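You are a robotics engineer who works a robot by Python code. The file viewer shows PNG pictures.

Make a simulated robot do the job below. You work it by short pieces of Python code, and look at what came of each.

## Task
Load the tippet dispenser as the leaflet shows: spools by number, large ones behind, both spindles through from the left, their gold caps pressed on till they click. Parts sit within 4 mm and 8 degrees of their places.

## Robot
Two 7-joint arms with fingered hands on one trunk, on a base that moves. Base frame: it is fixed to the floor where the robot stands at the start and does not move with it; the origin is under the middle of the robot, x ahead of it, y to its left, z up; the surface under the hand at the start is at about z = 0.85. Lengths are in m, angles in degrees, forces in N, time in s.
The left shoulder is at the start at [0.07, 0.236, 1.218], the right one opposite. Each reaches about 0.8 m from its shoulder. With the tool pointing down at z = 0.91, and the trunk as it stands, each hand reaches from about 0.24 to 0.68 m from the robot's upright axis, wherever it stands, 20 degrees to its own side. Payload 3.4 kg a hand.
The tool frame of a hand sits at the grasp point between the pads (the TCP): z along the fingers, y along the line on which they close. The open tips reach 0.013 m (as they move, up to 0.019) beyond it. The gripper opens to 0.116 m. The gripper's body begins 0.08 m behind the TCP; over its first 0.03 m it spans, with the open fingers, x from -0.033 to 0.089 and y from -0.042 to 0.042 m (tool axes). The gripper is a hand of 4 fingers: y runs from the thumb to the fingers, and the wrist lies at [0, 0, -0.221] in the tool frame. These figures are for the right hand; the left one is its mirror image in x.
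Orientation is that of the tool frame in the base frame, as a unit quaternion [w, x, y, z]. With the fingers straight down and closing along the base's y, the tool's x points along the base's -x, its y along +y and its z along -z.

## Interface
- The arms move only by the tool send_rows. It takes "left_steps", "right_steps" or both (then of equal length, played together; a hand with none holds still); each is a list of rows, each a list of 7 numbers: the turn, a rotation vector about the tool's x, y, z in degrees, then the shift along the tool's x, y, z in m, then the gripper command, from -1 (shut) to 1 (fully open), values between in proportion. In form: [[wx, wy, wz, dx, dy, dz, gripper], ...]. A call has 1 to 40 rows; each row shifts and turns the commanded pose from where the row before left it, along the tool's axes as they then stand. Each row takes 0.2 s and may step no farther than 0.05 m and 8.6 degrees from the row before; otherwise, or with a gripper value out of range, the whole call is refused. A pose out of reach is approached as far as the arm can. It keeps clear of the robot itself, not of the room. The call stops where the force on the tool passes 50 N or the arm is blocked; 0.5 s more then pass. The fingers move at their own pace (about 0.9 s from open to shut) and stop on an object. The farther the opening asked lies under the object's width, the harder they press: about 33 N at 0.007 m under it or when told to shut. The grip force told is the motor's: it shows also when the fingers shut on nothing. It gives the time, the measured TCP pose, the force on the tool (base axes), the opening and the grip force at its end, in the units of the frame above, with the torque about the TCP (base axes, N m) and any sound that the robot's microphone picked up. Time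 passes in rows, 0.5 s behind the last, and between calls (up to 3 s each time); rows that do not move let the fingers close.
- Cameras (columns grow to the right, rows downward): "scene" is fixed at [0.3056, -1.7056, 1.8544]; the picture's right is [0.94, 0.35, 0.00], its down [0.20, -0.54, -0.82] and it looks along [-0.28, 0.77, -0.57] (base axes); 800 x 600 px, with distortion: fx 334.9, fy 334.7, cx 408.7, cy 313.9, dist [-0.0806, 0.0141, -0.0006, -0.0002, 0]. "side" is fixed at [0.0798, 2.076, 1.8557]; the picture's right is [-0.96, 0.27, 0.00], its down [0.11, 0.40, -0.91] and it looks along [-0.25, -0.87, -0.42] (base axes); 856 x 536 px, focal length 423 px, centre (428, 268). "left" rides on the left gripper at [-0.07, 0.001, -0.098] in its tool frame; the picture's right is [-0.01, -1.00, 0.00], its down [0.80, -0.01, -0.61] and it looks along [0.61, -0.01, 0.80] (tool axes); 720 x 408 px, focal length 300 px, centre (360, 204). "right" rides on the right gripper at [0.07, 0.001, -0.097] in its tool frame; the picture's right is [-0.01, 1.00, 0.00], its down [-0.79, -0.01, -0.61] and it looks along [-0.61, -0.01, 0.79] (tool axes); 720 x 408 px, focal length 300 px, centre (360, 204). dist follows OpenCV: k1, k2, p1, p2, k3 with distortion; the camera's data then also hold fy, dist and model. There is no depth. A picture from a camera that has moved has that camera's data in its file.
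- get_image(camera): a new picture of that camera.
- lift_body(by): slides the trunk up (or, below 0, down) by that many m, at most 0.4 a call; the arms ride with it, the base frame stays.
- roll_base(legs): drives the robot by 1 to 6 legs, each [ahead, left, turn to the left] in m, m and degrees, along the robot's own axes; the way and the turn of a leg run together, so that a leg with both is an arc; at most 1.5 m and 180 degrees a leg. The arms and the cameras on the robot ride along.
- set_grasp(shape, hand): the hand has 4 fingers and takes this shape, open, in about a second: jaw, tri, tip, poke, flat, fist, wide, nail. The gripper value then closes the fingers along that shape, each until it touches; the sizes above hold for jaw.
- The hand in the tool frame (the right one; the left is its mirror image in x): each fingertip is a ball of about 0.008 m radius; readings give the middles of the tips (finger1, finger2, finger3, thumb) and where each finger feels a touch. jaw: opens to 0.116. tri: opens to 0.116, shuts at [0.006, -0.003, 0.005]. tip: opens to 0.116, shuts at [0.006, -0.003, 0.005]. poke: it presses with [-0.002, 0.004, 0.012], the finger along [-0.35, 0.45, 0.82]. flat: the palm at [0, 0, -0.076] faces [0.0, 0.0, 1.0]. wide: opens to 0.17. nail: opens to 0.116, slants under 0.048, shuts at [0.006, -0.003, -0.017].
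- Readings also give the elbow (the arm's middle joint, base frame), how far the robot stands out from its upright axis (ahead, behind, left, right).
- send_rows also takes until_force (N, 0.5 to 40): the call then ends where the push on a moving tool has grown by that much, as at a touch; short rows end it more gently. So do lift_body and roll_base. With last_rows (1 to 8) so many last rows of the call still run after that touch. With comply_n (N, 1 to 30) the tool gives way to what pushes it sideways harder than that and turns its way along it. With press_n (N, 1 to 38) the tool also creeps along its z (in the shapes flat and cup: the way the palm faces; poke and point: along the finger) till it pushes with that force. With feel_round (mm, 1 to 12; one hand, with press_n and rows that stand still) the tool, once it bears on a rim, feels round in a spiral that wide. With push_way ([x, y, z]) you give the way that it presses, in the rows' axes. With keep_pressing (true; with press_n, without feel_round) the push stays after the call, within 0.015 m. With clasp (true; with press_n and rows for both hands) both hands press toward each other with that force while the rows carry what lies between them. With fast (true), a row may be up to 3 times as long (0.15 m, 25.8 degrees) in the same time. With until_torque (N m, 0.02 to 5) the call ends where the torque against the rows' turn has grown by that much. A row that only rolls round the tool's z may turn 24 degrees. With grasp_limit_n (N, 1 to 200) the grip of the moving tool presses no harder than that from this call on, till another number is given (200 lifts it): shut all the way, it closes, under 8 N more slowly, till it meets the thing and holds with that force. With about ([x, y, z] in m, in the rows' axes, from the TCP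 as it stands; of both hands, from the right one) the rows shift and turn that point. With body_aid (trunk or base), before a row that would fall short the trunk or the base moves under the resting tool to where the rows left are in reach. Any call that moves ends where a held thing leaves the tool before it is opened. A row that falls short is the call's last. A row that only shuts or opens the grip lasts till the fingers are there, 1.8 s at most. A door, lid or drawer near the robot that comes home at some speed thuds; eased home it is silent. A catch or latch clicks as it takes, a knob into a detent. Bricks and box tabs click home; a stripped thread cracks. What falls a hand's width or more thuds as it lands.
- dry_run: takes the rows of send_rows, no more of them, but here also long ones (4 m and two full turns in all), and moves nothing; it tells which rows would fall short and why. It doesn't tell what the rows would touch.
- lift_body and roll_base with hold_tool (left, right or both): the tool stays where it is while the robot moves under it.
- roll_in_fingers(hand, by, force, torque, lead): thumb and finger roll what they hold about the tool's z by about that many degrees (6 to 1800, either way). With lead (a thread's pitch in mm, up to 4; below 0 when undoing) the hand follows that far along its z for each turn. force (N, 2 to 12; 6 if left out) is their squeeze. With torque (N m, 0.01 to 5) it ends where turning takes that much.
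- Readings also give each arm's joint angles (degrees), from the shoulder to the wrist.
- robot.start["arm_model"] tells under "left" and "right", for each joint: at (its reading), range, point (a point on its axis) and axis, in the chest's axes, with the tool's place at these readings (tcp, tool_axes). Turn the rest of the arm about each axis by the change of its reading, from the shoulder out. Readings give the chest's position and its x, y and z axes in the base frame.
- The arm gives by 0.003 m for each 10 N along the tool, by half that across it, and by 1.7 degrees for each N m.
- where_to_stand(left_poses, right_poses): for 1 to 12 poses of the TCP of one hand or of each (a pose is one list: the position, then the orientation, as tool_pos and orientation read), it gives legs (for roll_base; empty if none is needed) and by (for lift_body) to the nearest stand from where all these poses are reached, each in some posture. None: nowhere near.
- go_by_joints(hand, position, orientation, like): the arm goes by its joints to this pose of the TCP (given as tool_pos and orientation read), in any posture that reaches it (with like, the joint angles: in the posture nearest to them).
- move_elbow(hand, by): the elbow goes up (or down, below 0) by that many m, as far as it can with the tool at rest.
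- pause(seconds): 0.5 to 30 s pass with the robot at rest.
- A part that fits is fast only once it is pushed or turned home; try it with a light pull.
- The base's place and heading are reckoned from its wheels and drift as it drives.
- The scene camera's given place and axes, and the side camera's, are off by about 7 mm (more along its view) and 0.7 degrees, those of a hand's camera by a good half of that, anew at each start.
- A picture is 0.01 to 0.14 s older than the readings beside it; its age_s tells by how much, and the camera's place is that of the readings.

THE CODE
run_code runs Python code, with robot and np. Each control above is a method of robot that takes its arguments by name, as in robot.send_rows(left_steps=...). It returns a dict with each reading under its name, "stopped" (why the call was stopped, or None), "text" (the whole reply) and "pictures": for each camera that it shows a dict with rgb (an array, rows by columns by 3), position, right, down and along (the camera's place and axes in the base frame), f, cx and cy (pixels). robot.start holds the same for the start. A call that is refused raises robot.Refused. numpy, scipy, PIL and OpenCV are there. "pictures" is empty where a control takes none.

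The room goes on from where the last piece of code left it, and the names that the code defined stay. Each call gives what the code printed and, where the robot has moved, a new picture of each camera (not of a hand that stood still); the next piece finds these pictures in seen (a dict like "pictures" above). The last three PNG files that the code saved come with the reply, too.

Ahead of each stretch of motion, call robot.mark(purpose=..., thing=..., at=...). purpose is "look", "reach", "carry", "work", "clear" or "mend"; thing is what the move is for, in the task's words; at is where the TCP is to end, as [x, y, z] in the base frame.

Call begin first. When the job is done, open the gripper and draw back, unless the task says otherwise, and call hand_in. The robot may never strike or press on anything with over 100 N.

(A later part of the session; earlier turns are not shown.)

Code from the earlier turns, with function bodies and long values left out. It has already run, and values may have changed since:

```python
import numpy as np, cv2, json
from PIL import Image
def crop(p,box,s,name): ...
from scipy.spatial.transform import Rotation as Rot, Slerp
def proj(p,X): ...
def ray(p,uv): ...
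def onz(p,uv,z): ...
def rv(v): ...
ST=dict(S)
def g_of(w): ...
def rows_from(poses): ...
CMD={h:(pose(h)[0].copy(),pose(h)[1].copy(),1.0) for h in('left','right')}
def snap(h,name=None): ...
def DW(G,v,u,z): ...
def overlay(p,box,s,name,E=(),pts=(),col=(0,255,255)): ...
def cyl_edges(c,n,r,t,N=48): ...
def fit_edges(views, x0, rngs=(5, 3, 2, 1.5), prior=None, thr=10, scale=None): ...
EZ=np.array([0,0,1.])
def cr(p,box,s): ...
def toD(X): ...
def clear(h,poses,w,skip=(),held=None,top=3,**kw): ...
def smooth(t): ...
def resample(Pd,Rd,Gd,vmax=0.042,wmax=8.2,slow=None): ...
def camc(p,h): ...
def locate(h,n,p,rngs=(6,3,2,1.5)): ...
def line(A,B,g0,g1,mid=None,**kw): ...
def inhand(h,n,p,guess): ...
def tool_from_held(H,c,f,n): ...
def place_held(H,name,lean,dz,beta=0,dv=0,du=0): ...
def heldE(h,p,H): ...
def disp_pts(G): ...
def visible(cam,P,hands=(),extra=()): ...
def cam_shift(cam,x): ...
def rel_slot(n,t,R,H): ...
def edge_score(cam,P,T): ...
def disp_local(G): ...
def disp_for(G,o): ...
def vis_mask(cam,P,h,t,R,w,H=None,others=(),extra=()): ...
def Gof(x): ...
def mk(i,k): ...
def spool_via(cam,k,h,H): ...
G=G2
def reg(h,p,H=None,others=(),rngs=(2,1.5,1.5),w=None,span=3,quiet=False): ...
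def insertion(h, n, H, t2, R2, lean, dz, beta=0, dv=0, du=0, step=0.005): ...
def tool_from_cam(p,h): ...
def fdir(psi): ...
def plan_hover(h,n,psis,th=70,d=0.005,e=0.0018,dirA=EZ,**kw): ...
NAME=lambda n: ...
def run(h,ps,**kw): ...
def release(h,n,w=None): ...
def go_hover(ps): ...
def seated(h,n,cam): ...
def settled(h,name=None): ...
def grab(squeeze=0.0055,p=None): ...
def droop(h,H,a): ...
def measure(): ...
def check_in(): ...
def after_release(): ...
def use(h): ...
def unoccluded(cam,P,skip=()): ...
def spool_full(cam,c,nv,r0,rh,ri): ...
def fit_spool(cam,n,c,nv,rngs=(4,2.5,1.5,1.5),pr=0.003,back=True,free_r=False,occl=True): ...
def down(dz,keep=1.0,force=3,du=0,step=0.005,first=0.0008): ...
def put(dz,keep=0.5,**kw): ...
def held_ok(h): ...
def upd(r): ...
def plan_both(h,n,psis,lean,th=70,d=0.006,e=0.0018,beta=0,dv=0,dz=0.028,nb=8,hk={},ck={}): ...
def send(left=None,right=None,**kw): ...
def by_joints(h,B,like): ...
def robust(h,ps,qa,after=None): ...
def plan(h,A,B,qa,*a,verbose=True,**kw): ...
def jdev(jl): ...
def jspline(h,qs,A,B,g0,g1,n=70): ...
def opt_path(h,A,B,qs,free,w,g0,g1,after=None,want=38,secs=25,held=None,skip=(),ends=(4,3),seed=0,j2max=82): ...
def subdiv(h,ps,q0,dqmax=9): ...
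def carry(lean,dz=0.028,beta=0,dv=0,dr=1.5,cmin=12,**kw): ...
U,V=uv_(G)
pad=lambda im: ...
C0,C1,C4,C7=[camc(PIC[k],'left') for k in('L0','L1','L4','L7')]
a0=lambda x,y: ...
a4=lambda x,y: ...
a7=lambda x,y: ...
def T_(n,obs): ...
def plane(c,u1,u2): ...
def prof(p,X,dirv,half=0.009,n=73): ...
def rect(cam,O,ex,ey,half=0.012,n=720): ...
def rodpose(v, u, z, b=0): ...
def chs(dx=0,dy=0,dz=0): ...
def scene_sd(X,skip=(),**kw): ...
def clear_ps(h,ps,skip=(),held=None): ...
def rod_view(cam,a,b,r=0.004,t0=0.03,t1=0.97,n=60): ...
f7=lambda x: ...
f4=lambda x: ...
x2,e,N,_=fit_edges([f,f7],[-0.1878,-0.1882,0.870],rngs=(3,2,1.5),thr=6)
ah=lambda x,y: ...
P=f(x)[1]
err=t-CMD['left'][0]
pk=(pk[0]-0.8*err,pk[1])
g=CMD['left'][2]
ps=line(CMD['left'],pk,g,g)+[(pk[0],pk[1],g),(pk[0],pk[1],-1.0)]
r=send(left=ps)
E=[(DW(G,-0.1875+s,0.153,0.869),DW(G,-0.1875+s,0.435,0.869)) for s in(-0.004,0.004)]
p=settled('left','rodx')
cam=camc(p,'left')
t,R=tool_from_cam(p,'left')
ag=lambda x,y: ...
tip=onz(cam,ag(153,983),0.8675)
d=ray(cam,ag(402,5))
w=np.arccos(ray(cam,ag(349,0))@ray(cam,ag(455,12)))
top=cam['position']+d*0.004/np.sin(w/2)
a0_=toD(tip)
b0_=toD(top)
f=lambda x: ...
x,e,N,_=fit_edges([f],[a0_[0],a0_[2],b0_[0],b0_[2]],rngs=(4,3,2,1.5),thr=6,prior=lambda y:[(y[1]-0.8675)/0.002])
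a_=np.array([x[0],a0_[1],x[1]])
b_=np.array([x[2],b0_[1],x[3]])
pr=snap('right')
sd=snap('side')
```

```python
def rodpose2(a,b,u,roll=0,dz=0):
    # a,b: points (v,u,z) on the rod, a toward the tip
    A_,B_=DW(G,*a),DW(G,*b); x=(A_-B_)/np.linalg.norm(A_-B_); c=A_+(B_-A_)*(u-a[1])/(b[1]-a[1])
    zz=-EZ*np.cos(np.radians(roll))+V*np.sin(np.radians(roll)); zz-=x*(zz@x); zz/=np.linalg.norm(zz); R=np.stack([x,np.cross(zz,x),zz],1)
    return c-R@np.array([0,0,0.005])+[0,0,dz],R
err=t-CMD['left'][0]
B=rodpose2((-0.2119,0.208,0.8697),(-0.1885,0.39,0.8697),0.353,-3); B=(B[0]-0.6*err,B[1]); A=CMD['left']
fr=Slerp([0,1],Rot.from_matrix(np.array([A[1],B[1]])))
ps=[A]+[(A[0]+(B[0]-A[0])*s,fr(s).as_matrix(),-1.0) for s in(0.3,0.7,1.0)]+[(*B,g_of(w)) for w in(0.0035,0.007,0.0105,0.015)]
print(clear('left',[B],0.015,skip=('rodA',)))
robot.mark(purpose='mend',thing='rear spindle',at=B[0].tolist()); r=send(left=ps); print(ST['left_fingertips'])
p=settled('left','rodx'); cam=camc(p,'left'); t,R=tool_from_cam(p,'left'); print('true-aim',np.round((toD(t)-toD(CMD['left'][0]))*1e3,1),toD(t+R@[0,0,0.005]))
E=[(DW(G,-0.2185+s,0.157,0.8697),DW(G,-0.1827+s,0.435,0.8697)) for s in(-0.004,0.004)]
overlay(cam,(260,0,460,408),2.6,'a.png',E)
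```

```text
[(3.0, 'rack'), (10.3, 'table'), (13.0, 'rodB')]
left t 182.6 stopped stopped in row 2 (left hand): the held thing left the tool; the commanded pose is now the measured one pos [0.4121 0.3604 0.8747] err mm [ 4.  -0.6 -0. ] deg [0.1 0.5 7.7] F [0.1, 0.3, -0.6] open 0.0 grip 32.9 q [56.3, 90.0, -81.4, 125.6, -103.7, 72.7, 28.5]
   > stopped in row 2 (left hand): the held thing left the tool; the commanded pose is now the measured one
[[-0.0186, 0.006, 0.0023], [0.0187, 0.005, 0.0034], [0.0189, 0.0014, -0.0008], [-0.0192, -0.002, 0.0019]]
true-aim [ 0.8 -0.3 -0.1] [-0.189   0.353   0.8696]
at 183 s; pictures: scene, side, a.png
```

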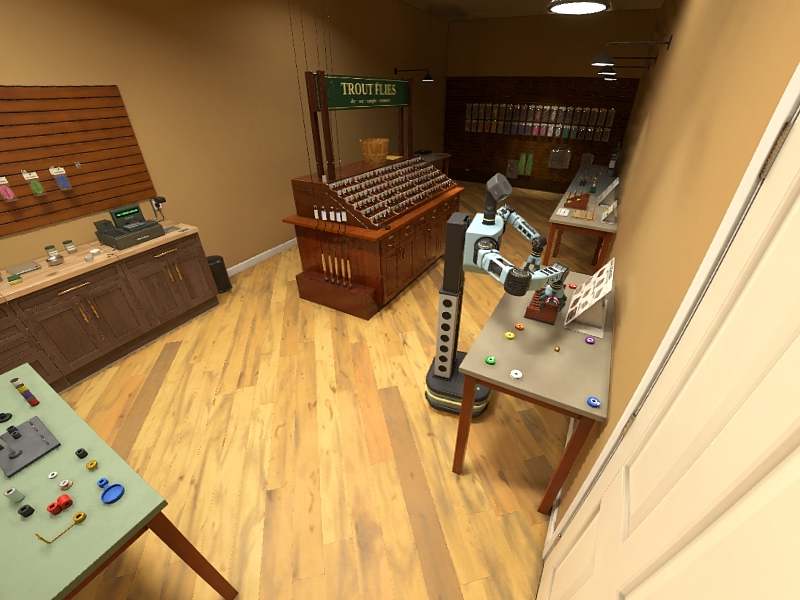

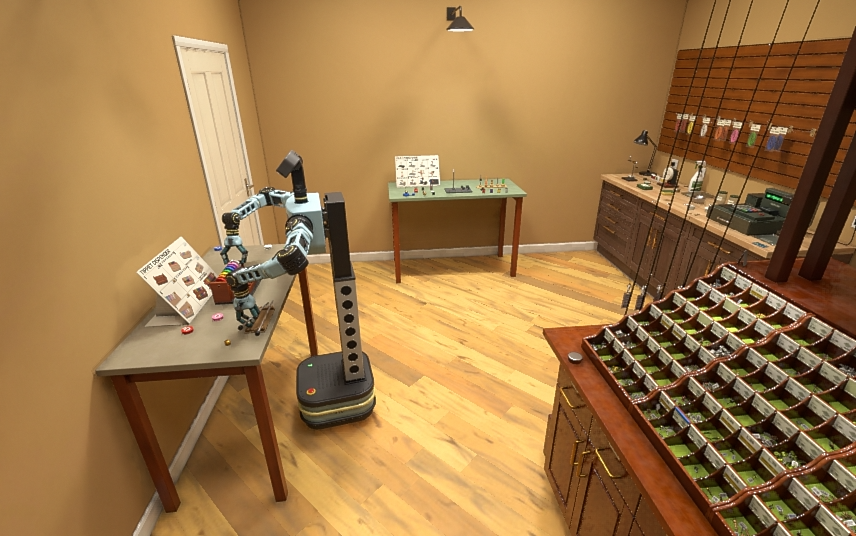

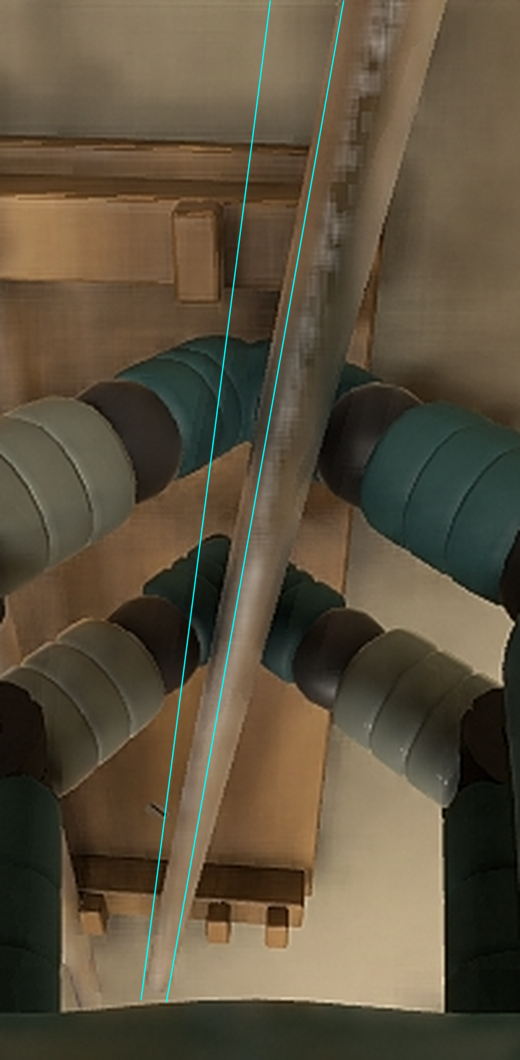

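```python
A=CMD['left']; fr=Slerp([0,1],Rot.from_matrix(np.array([A[1],B[1]])))
ps=[A]+[(A[0]+(B[0]-A[0])*s,fr(s).as_matrix(),g_of(0.0035)) for s in(0.35,0.8,1.0,1.0)]+[(*B,g_of(w)) for w in(0.007,0.0105,0.015)]
robot.mark(purpose='mend',thing='rear spindle',at=B[0].tolist()); r=send(left=ps); print(ST['left_fingertips'])
p=settled('left','rodx'); cam=camc(p,'left'); t,R=tool_from_cam(p,'left'); print('true-aim',np.round((toD(t)-toD(CMD['left'][0]))*1e3,1),toD(t+R@[0,0,0.005]))
overlay(cam,(260,0,460,408),2.6,'a.png',E)
```

```text
left t 184.3 stopped None pos [0.4089 0.3605 0.8744] err mm [ 0.8 -0.5 -0.3] deg [ 0.2 -0.1 -0.1] F [-0.4, -0.2, -0.1] open 0.0155 grip 0.1 q [55.7, 91.0, -81.4, 127.0, -104.9, 72.2, 21.6]
[[-0.0187, 0.015, 0.005], [0.0194, 0.0152, 0.005], [0.0184, -0.015, 0.0051], [-0.0197, -0.0164, 0.004]]
true-aim [ 1.2 -0.3 -0.1] [-0.1925  0.3529  0.8696]
at 184 s; pictures: scene, left, side, a.png
```

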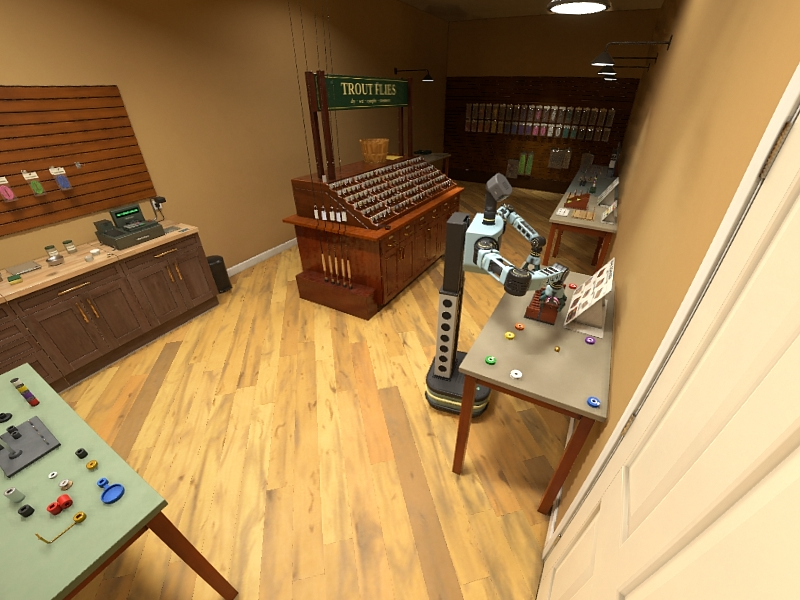

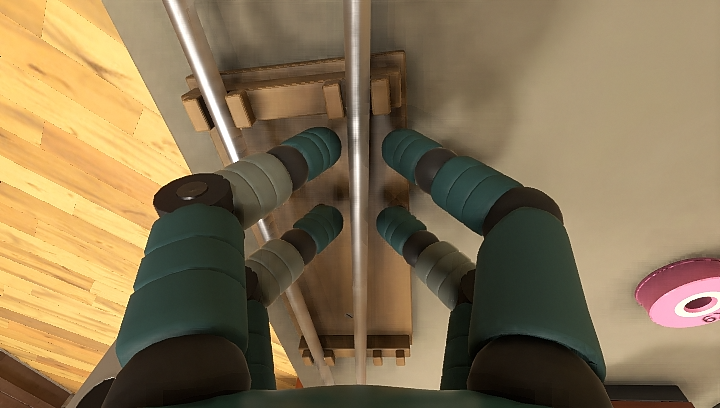

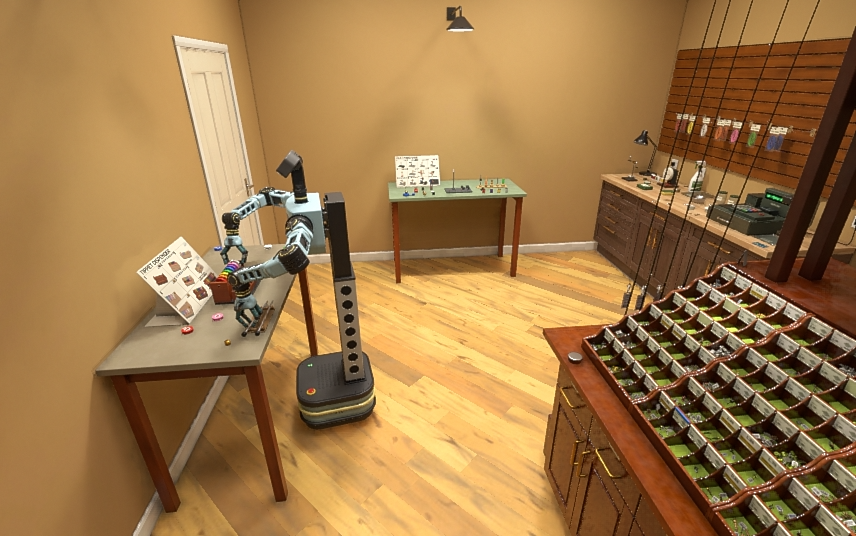

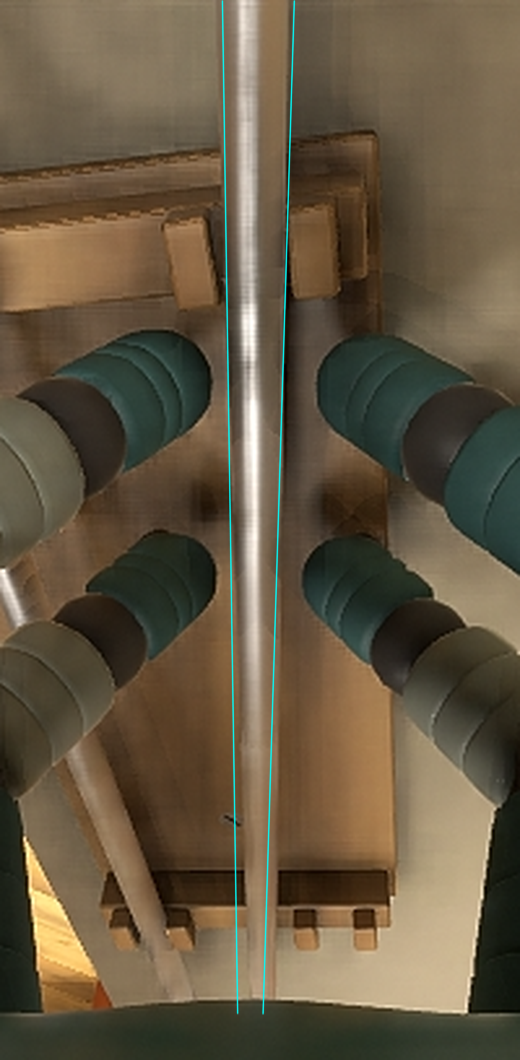

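```python
f=lambda x: rod_view(cam,DW(G,x[0],0.208,x[1]),DW(G,x[2],0.42,x[3]),t0=0.0,t1=0.99,n=120)
x,e,N,_=fit_edges([f],[-0.2095,0.8697,-0.185,0.8697],rngs=(3,2,1.5),thr=6,prior=lambda y:[(y[1]-0.8697)/0.001,(y[3]-0.8697)/0.001]); print(x,e,N)
ra,rb=(x[0],0.208,0.8697),(x[2],0.42,0.8697); err=t-CMD['left'][0]
B=rodpose2(ra,rb,0.325,-3); B=(B[0]-0.7*err,B[1]); g=CMD['left'][2]
ps=line(CMD['left'],B,g,g); print(len(ps),clear('left',ps,0.015,skip=('rodA',)))
robot.mark(purpose='mend',thing='rear spindle',at=B[0].tolist()); r=send(left=ps)
p=settled('left','rodx'); cam=camc(p,'left'); t,R=tool_from_cam(p,'left'); print('true-aim',np.round((toD(t)-toD(CMD['left'][0]))*1e3,1),toD(t+R@[0,0,0.005]))
x,e,N,_=fit_edges([f],[x[0],0.8697,x[2],0.8697],rngs=(3,2,1.5),thr=6,prior=lambda y:[(y[1]-0.8697)/0.001,(y[3]-0.8697)/0.001]); print(x,e,N)
a_,b_=R.T@(DW(G,x[0],0.208,x[1])-t),R.T@(DW(G,x[2],0.42,x[3])-t)
for s in(0.019,-0.019): print('rod in tool at',s,np.round((a_+(b_-a_)*(s-a_[0])/(b_[0]-a_[0]))*1e3,1))
overlay(cam,(260,0,460,408),2.6,'a.png',[],f(x)[1][::6]); crop(p,(330,340,390,390),14,'b.png')
```

```text
[-0.2092  0.8657 -0.1854  0.8703] 0.21778974311525645 226
4 [(3.0, 'rack'), (10.3, 'table'), (10.7, 'rodB')]
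left t 185.4 stopped None pos [0.4013 0.3308 0.8764] err mm [ 1.  -3.1  1.6] deg [ 0.3  0.  -0.6] F [-0.6, 0.2, 0.4] open 0.0153 grip 0.0 q [55.1, 88.7, -81.2, 130.8, -107.1, 73.8, 28.2]
true-aim [ 1.5 -2.5  0.3] [-0.1954  0.3227  0.8701]
[-0.2091  0.8678 -0.1854  0.8698] 0.16566534827850993 195
rod in tool at 0.019 [19.   0.6  6.3]
rod in tool at -0.019 [-19.    1.    6.2]
at 185 s; pictures: scene, left, side, a.png, b.png
```

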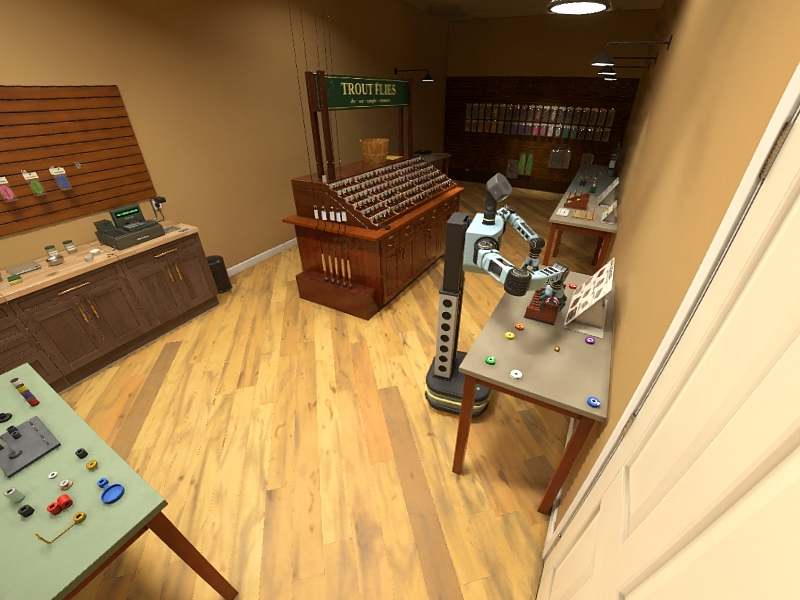

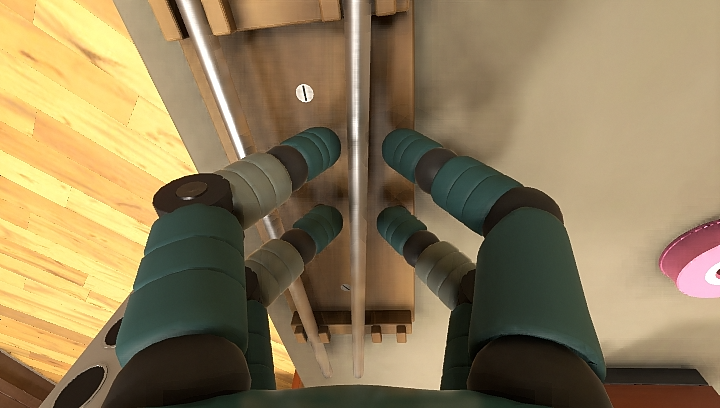

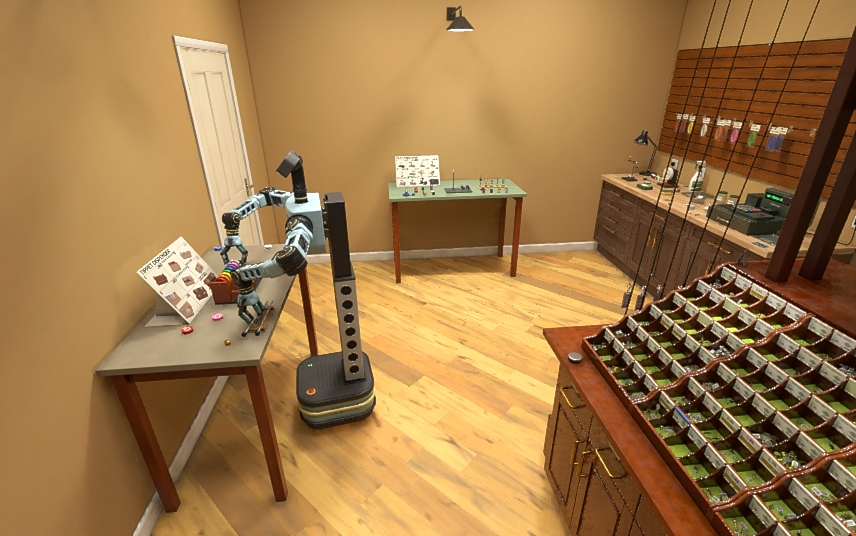

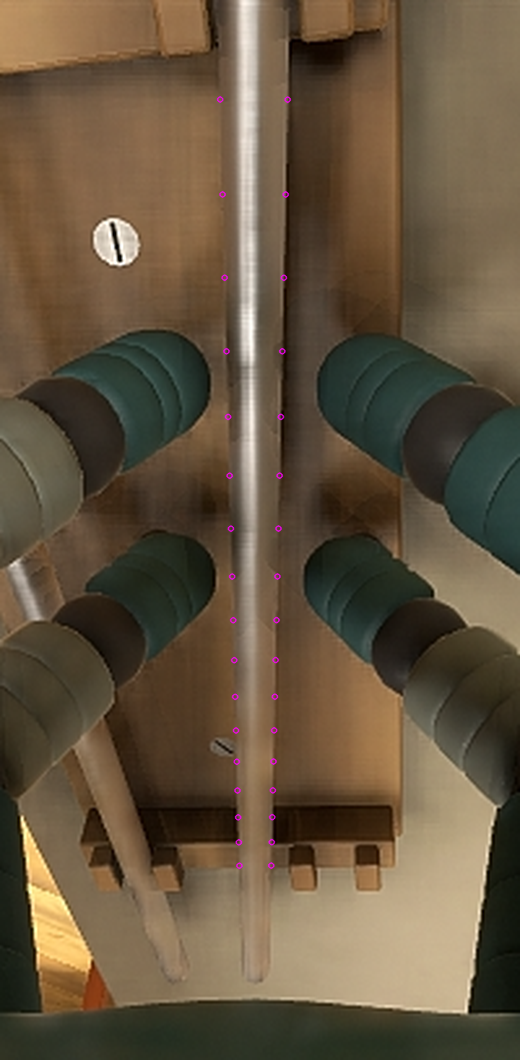

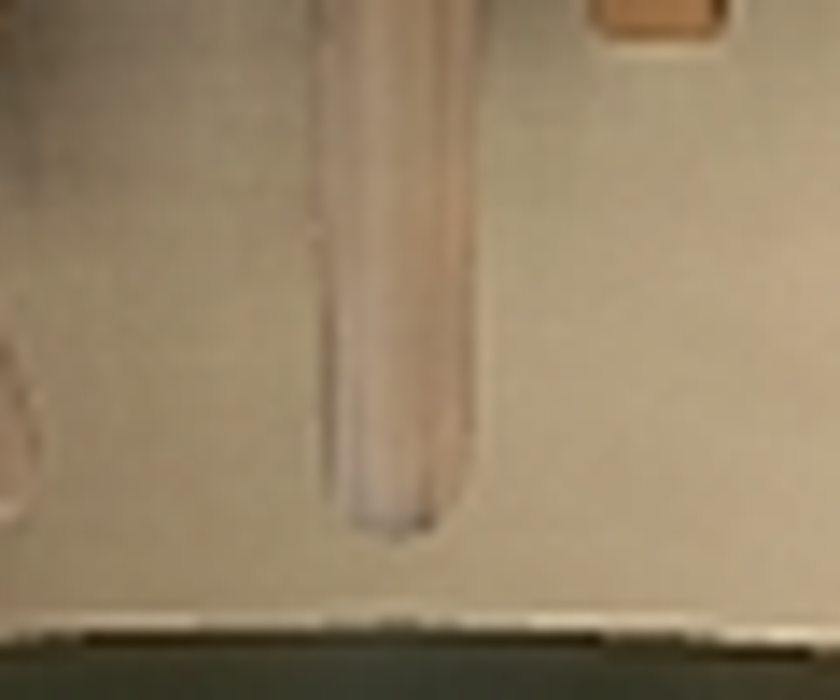

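```python
def tip_view(cam,tip,d,r=0.004,ch=0.001):
    # far half of the shoulder circle, as the camera sees it; d points to the tip
    w=cam['position']-tip; w-=d*(w@d); w/=np.linalg.norm(w); s=np.cross(d,w); a=np.radians(np.linspace(-70,70,15))
    rad=np.outer(np.cos(a),w)+np.outer(np.sin(a),s); return cam,tip-d*ch+r*rad,np.cross(d,rad),np.ones(15,bool)
A_,B_=DW(G,x[0],0.208,0.8690),DW(G,x[2],0.42,0.8695); d=(A_-B_)/np.linalg.norm(A_-B_)
y,e,N,_=fit_edges([lambda y:tip_view(cam,A_+d*y[0],d)],[0.054],rngs=(3,2,1.5),thr=5); tipW=A_+d*y[0]; print('tip',toD(tipW),e,N,'in tool',R.T@(tipW-t))
ROD={'tip':R.T@(tipW-t),'d':R.T@d}
A=CMD['left']; robot.mark(purpose='mend',thing='rear spindle',at=A[0].tolist())
r=send(left=[A,(A[0],A[1],g_of(0.0045))]); print(ST['left_fingertips'],ST['left_mean force'])
p=settled('left','rodg'); cam=camc(p,'left'); t,R=tool_from_cam(p,'left')
overlay(cam,(260,0,460,408),2.6,'a.png',[],rod_view(cam,t+R@ROD['tip'],t+R@(ROD['tip']-0.26*ROD['d']))[1][::3])
```

```text
tip [-0.2152  0.1527  0.8689] 0.17086187455617766 13 in tool [ 0.1712 -0.0008  0.0052]
left t 186.4 stopped None pos [0.4011 0.331  0.8761] err mm [ 0.8 -2.9  1.3] deg [ 0.3  0.  -0.3] F [-1.1, 0.7, -0.3] open 0.0081 grip 17.2 q [55.1, 88.7, -81.2, 130.7, -107.0, 73.7, 28.2]
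   > left_touch: [[-0.0191, 0.0036, 0.0047], [0.0177, 0.0031, 0.0027], [0.0193, -0.0044, 0.0045], [-0.0184, -0.0039, 0.0032]]
[[-0.0191, 0.0089, 0.0046], [0.0193, 0.0079, 0.0031], [0.0189, -0.0089, 0.0046], [-0.0188, -0.0086, 0.0029]] [-0.39, 0.35, 0.03]
at 186 s; pictures: scene, left, side, a.png
```

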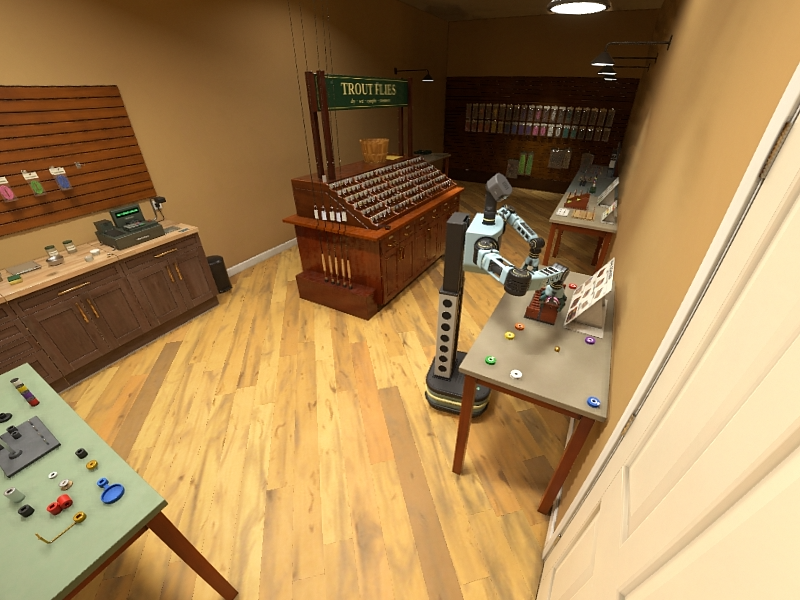

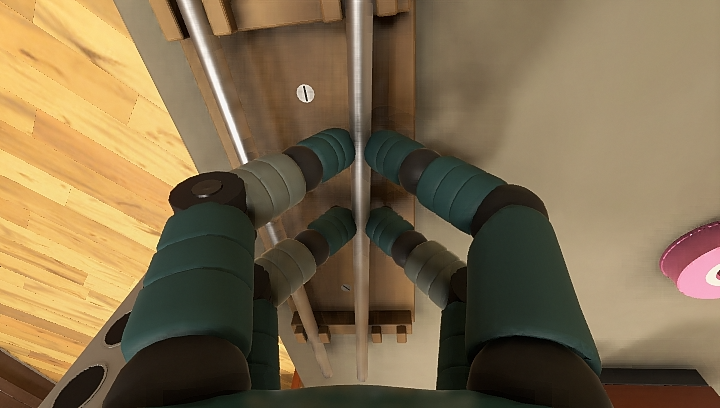

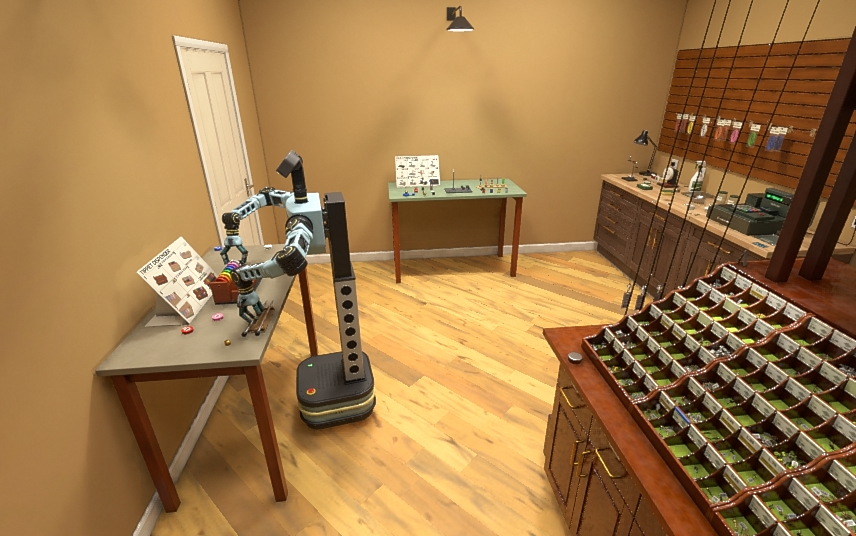

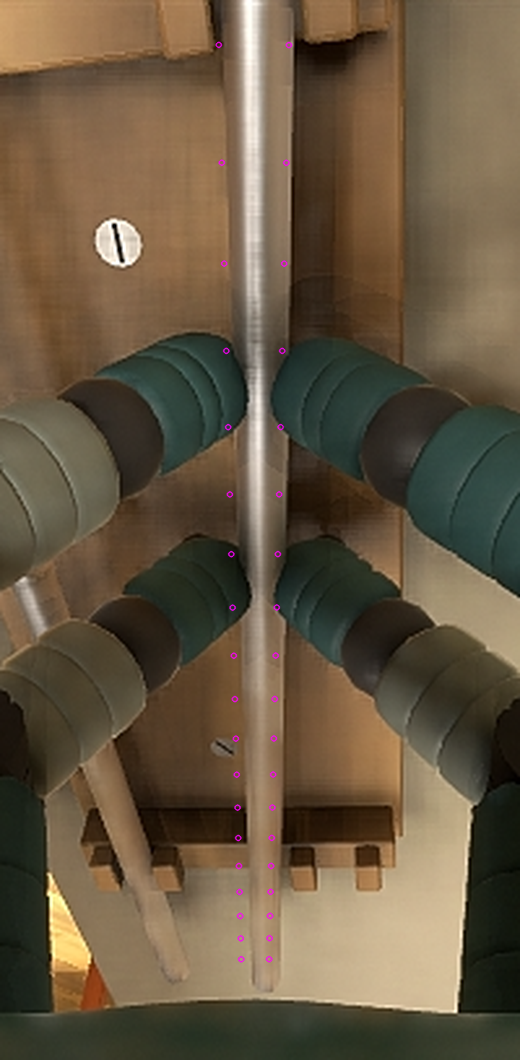

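```python
def rod_inhand(p,L=None,quiet=False):
    cam=camc(p,'left'); t,R=tool_from_cam(p,'left'); L=L or ROD['tip'][0]; tc=ST.get('left_touch')
    z0=np.mean([x[2] for x in tc if x is not None]) if tc else 0.004
    def ends(x): return np.array([L,x[2],x[3]]),np.array([0,x[0],x[1]])
    def v1(x):
        a,b=ends(x); c=rod_view(cam,t+R@a,t+R@(b+(b-a)*0.4),t0=0.02,t1=0.99,n=110); s=np.tile(L*(1-1.4*np.linspace(0.02,0.99,110)),2)
        return c[0],c[1],c[2],(np.abs(np.abs(s)-0.019)>0.012)
    def v2(x):
        a,b=ends(x); d=R@(a-b); return tip_view(cam,t+R@a,d/np.linalg.norm(d))
    x0=np.array([0,z0,ROD['tip'][1],ROD['tip'][2]])
    x,e,N,_=fit_edges([v1],x0,rngs=(5,3,2),thr=6,prior=lambda y:[(y[1]-z0)/0.0005,(y[3]-x0[3])/0.0001])
    best=None
    for dz in(-0.003,0,0.003):
        y,e2,N2,T=fit_edges([v2],x+[0,0,0,dz],rngs=(3,2,1.5),thr=5,prior=lambda y:(y[:3]-x[:3])/0.00003)
        uv=proj(cam,v2(y)[1]); sc=N2-10*e2
        if uv[:,1].max()<383.8 and (best is None or sc>best[0]): best=(sc,y,e2,N2)
    if best: _,x,e2,N2=best
    else: e2,N2=9,0
    a,b=ends(x); ROD['tip']=a; ROD['d']=(a-b)/np.linalg.norm(a-b)
    if not quiet: print('rod in hand: grip y,z',np.round(x[:2]*1e3,1),'tip',np.round(a*1e3,1),'fit %.2f/%d tip %.2f/%d'%(e,N,e2,N2),'px',np.round(proj(cam,v2(x)[1][7]),1))
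    return np.vstack([v1(x)[1][::4],v2(x)[1][::2]])
def tool_for_rod(tipD,roll=-3):
    a=np.radians(roll); zz=-EZ*np.cos(a)+V*np.sin(a); d=ROD['d']; zl=np.array([0,0,1.])-d*d[2]; zl/=np.linalg.norm(zl)
    R=np.stack([-U,zz,np.cross(-U,zz)],1)@np.stack([d,zl,np.cross(d,zl)],1).T
    return DW(G,*tipD)-R@ROD['tip'],R
ROD['tip']=ROD['tip']+[0,-0.003,-0.003]
Pv=rod_inhand(p); overlay(cam,(330,340,390,390),14,'b.png',[],Pv)
A=CMD['left']; g=A[2]; B=tool_for_rod((0,G['Lo']+0.011,G['zhR']+0.001)); tt=np.linspace(0,1,120)
P0_,P3=A[0],B[0]; P1=P0_+[0,0,0.075]; P2=P3-V*0.06+U*0.012+[0,0,0.005]
Pd=((1-tt)**3)[:,None]*P0_+(3*tt*(1-tt)**2)[:,None]*P1+(3*tt*tt*(1-tt))[:,None]*P2+(tt**3)[:,None]*P3
Rd=Slerp([0,1],Rot.from_matrix(np.array([A[1],B[1]])))(smooth(np.clip((tt-0.15)/0.75,0,1))).as_matrix()
ps=resample(Pd,Rd,np.full(120,g),vmax=0.028)
for x in ps[::2]: print(np.round(toD(x[0]+x[1]@ROD['tip']),4),np.round(toD(x[0]),4))
print(robust('left',ps,ST['left_joint angles'],tool_for_rod((0,0,G['zhR']))),robot.dry_run(left_steps=rows_from(ps))['text'][:60])
```

```text
rod in hand: grip y,z [-0.4  3.9] tip [171.2  -3.9   2.6] fit 0.15/172 tip 0.23/14 px [362.3 382.3]
[-0.2121  0.1547  0.872 ] [-0.1967  0.3252  0.8748]
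[-0.2016  0.1547  0.9044] [-0.1862  0.3252  0.9072]
[-0.155   0.1539  0.9344] [-0.1438  0.3247  0.9374]
[-0.098   0.152   0.9477] [-0.0929  0.3231  0.9512]
[-0.0409  0.1484  0.9525] [-0.0405  0.3196  0.9563]
[-0.0069  0.1442  0.9521] [-0.0071  0.3154  0.956 ]
(np.float64(1.0473675046250464e-11), np.float64(12.84985598582989), np.float64(20.685873940948117), np.float64(8.605482290306483)) every row is in reach
left fingertips at the last pose, as n
at 186 s; pictures: scene, side, b.png
```

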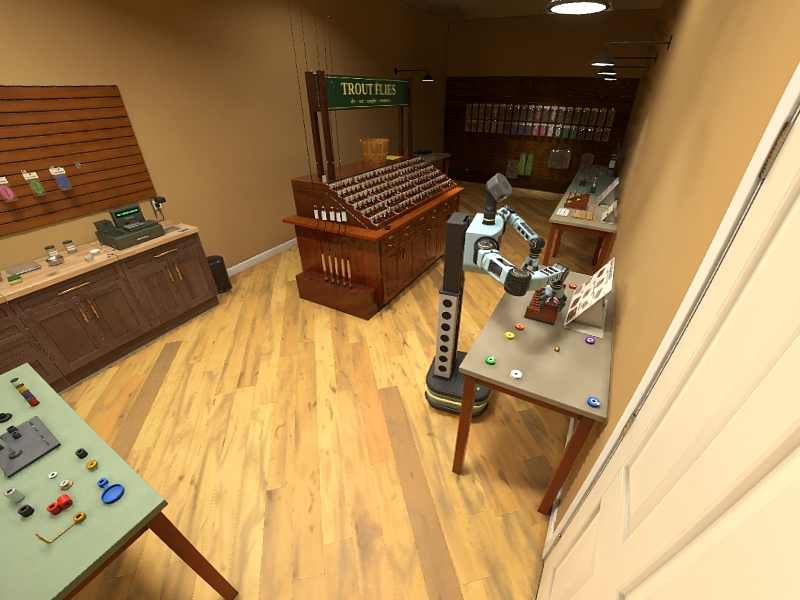

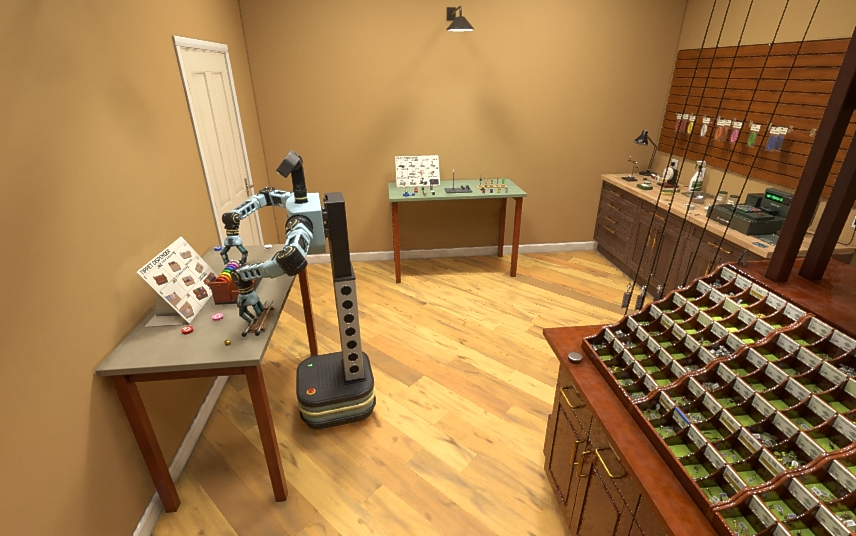

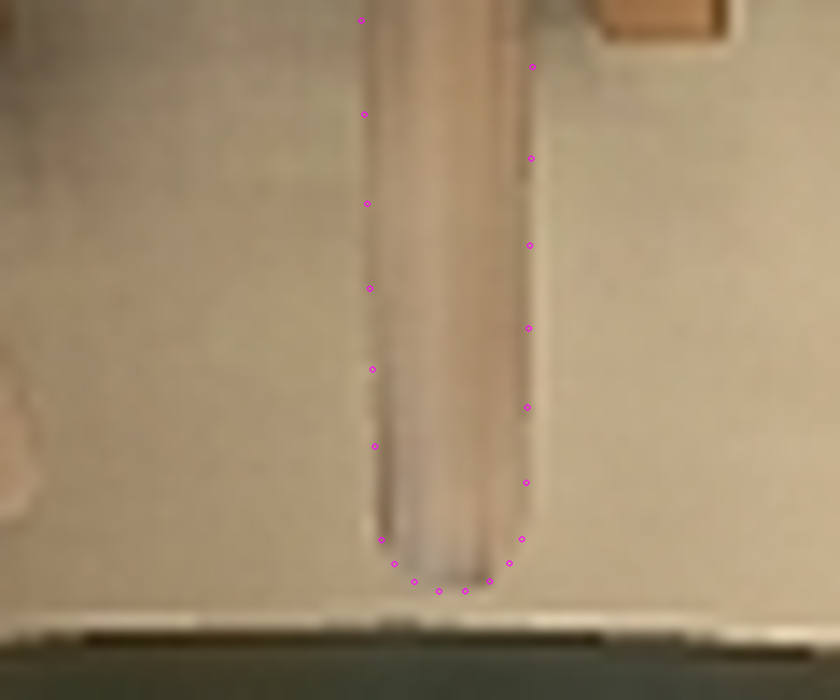

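```python
def wall_pts():
    P=[];T=[]
    def seg(a,b,n):
        a,b=DW(G,*a),DW(G,*b); t=np.linspace(0.04,0.96,n); P.append(a+(b-a)*t[:,None]); T.append(np.tile((b-a)/np.linalg.norm(b-a),(n,1)))
    Lo,Li,vF=G['Lo'],G['Li'],G['vF']
    for s in(-1,1):
        seg((s*G['hwR'],Lo,0.86),(s*G['hwR'],Lo,G['zwR']),30); seg((vF+s*G['hwF'],Lo,0.86),(vF+s*G['hwF'],Lo,G['zwF']),18)
    for u in(Lo,Li):
        seg((-G['hwR'],u,G['zwR']),(G['hwR'],u,G['zwR']),20); seg((vF-G['hwF'],u,G['zwF']),(vF+G['hwF'],u,G['zwF']),24)
    for v,z in((vF,G['zhF']),(0,G['zhR'])):
        a=np.linspace(0,2*np.pi,16,endpoint=False); rad=np.outer(np.cos(a),V)+np.outer(np.sin(a),EZ); P.append(DW(G,v,Lo,z)+0.0053*rad); T.append(np.cross(U,rad))
    return np.vstack(P),np.vstack(T)
robot.mark(purpose='carry',thing='rear spindle',at=B[0].tolist()); r=send(left=ps); print(ST['left_mean force'] if 'left_mean force' in ST else '')
p=settled('left','rodpre'); cam=camc(p,'left'); t,R=tool_from_cam(p,'left'); Pv=rod_inhand(p)
print('tip',np.round(toD(t+R@ROD['tip']),4),'dir',np.round(np.degrees([(R@ROD['d'])@V,(R@ROD['d'])[2]]),2))
overlay(cam,(250,260,470,400),6,'a.png',[],np.vstack([Pv,wall_pts()[0]]))
```

```text
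left t 189.2 stopped None pos [0.5929 0.2863 0.9581] err mm [ 0.8 -3.7  2.6] deg [-0.  -0.4 -0.3] F [0.2, 0.1, 0.2] open 0.008 grip 16.9 q [71.0, 53.0, -71.8, 91.1, -100.5, 95.5, 24.8]
   > left_touch: [[-0.0184, 0.004, 0.0037], [0.019, 0.003, 0.003], [0.019, -0.0037, 0.0045], [-0.019, -0.0044, 0.0023]]
[-0.39, 0.35, 0.03]
rod in hand: grip y,z [-0.6  4.9] tip [171.2  -1.1   1.9] fit 0.13/169 tip 0.10/15 px [358.5 383.2]
tip [-0.0016  0.1396  0.9535] dir [-1.32  0.68]
at 189 s; pictures: scene, left, side, a.png
```

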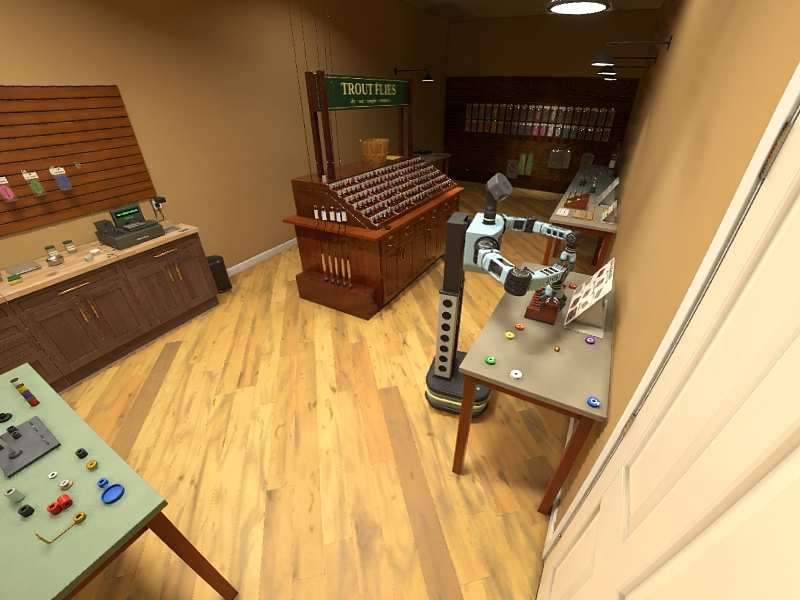

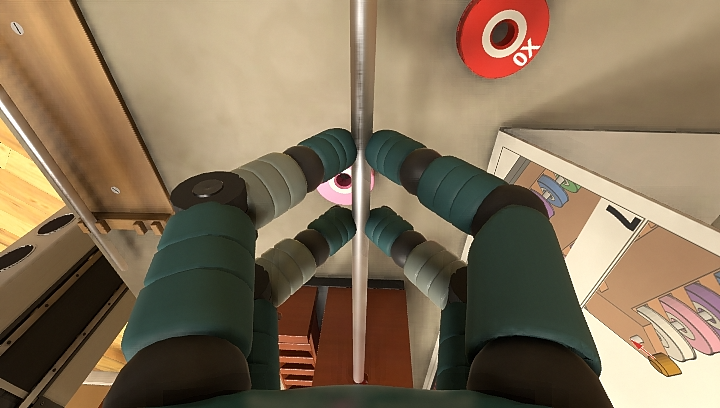

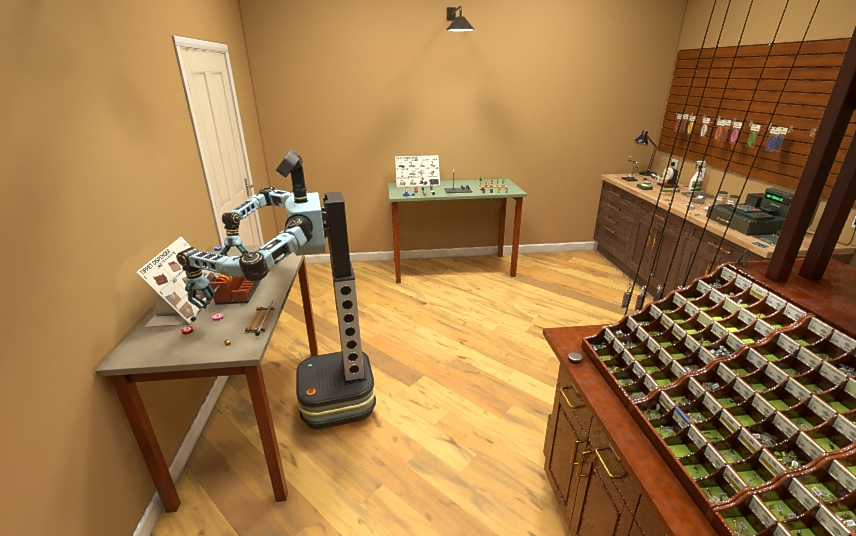

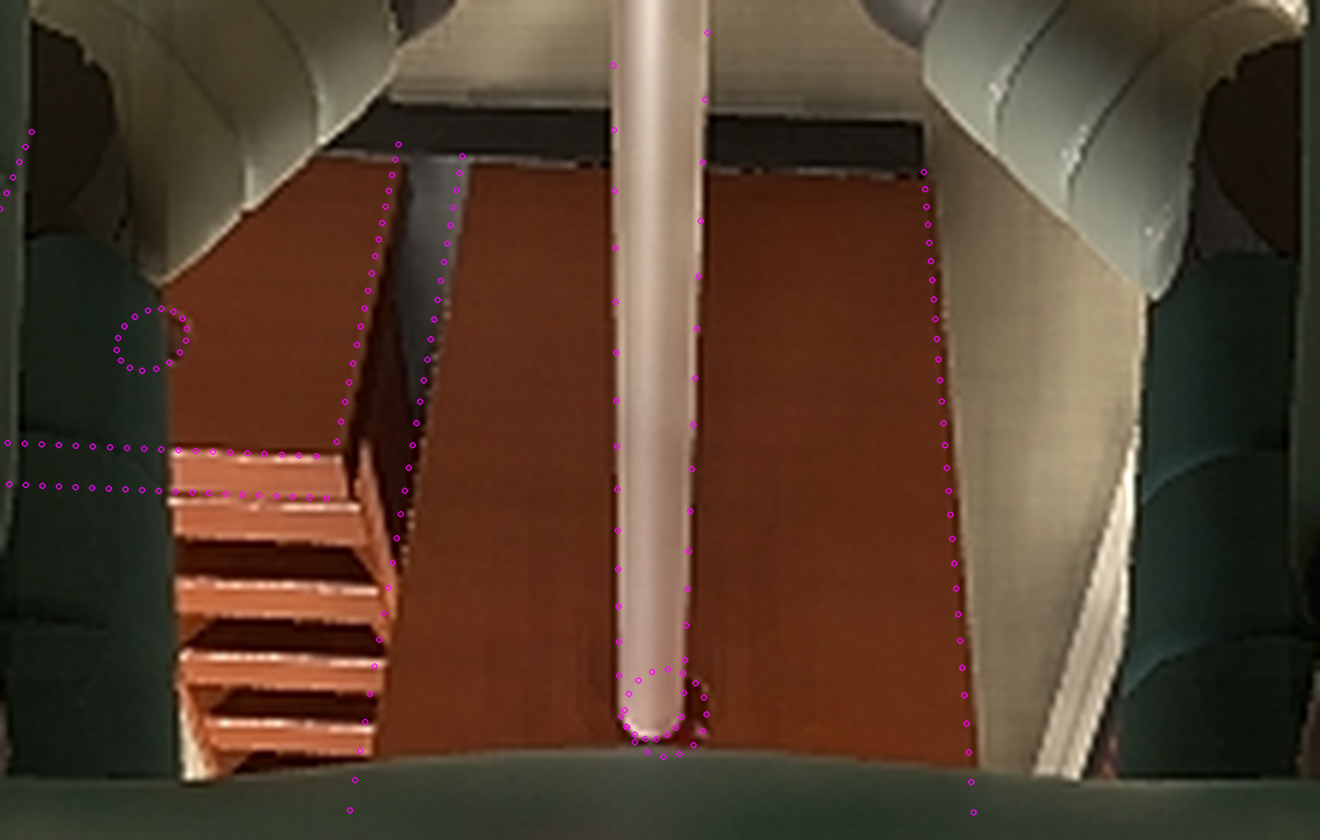

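```python
def reg_wall(p):
    cam=camc(p,'left'); t,R=tool_from_cam(p,'left'); P,T=wall_pts(); uv=proj(cam,P); Pd=toD(P)
    ok=(uv[:,0]>283)&(uv[:,0]<435)&(uv[:,1]<382)&((np.abs(uv[:,0]-360)>11))&(uv[:,1]>np.abs(uv[:,0]-360)*0.75+250)
    ok[-32:]=False; P,T=P[ok],T[ok]
    x,e,N,_=fit_edges([lambda x:(cam_shift(cam,x),P,T,np.ones(len(P),bool))],np.zeros(6),rngs=(3,2,1.5),thr=6,prior=lambda y:np.r_[y[:3]/0.001,y[3:]/0.1]*0.5,scale=np.r_[[1e-3]*3,[0.3]*3])
    c2=cam_shift(cam,x); Rr=rv(x[3:]); t2=c2['position']+Rr@(t-cam['position']); R2=Rr@R
    print('reg shift',np.round((toD(t2)-toD(t))*1e3,1),np.round(x[3:],2),'%.2f/%d'%(e,N)); return c2,t2,R2,P
def rod_measure(row='L'):
    p=settled('left','rodpre'); Pv=rod_inhand(p); t,R=tool_from_cam(p,'left')
    b=np.array([0,*(ROD['tip']-ROD['d']*ROD['tip'][0]/ROD['d'][0])[1:]]); b[2]=0.5*b[2]+0.5*np.mean([x[2] for x in ST['left_touch']]); d=ROD['tip']-b; ROD['d']=d/np.linalg.norm(d)
    c2,t2,R2,P=reg_wall(p); ROD.update(t2=t2,R2=R2); v0,z0=(0,G['zhR']) if row=='L' else (G['vF'],G['zhF'])
    print('tip vs hole (v,u,z) mm',np.round((toD(t2+R2@ROD['tip'])-[v0,G['Lo'],z0])*1e3,1),'dir yaw,pitch',np.round(np.degrees([(R2@ROD['d'])@V,(R2@ROD['d'])[2]]),2))
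    uv=proj(c2,DW(G,v0,G['Lo'],z0)); overlay(c2,(300,320,420,395),10,'a.png',cyl_edges(DW(G,v0,G['Lo'],z0),U,0.0053,0),np.vstack([(Pv-t)@R@R2.T+t2,P]))
def rod_cmd(tipD,roll=-3):
    p,R,g=CMD['left']; B=tool_for_rod(tipD,roll); return B[0]-(ROD['t2']-p),(R@ROD['R2'].T)@B[1],g
rod_measure()
B=rod_cmd((0,G['Lo']+0.004,G['zhR'])); A=CMD['left']; print(np.round((toD(B[0])-toD(A[0]))*1e3,1))
robot.mark(purpose='carry',thing='rear spindle',at=B[0].tolist()); r=send(left=[A,B]); rod_measure()
```

```text
rod in hand: grip y,z [-0.6  4.8] tip [171.2  -1.1   1.9] fit 0.13/169 tip 0.10/15 px [358.5 383.2]
reg shift [-1.2  0.1 -0.4] [ 0.05  0.12 -0.02] 0.16/85
tip vs hole (v,u,z) mm [-2.8  7.8  2.4] dir yaw,pitch [-1.35  0.39]
[-1.2 -3.8 -1.3]
left t 189.7 stopped None pos [0.5908 0.284  0.9551] err mm [ 0.5 -2.5  0.9] deg [ 0.  -0.1 -0.2] F [0.2, 0.5, -0.3] open 0.008 grip 17.0 q [70.8, 52.7, -72.1, 91.6, -100.9, 95.7, 27.2]
   > left_touch: [[-0.0193, 0.0041, 0.004], [0.0189, 0.0029, 0.0036], [0.019, -0.0042, 0.0045], [-0.0191, -0.0043, 0.0028]]
rod in hand: grip y,z [-0.6  4.8] tip [171.2  -1.1   1.9] fit 0.14/169 tip 0.11/15 px [358.5 383.2]
reg shift [-0.8 -0.4 -0.2] [ 0.02  0.03 -0.01] 0.19/78
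tip vs hole (v,u,z) mm [ 0.5  4.3 -0.9] dir yaw,pitch [ 0.19 -0.11]
at 190 s; pictures: scene, left, side, a.png
```

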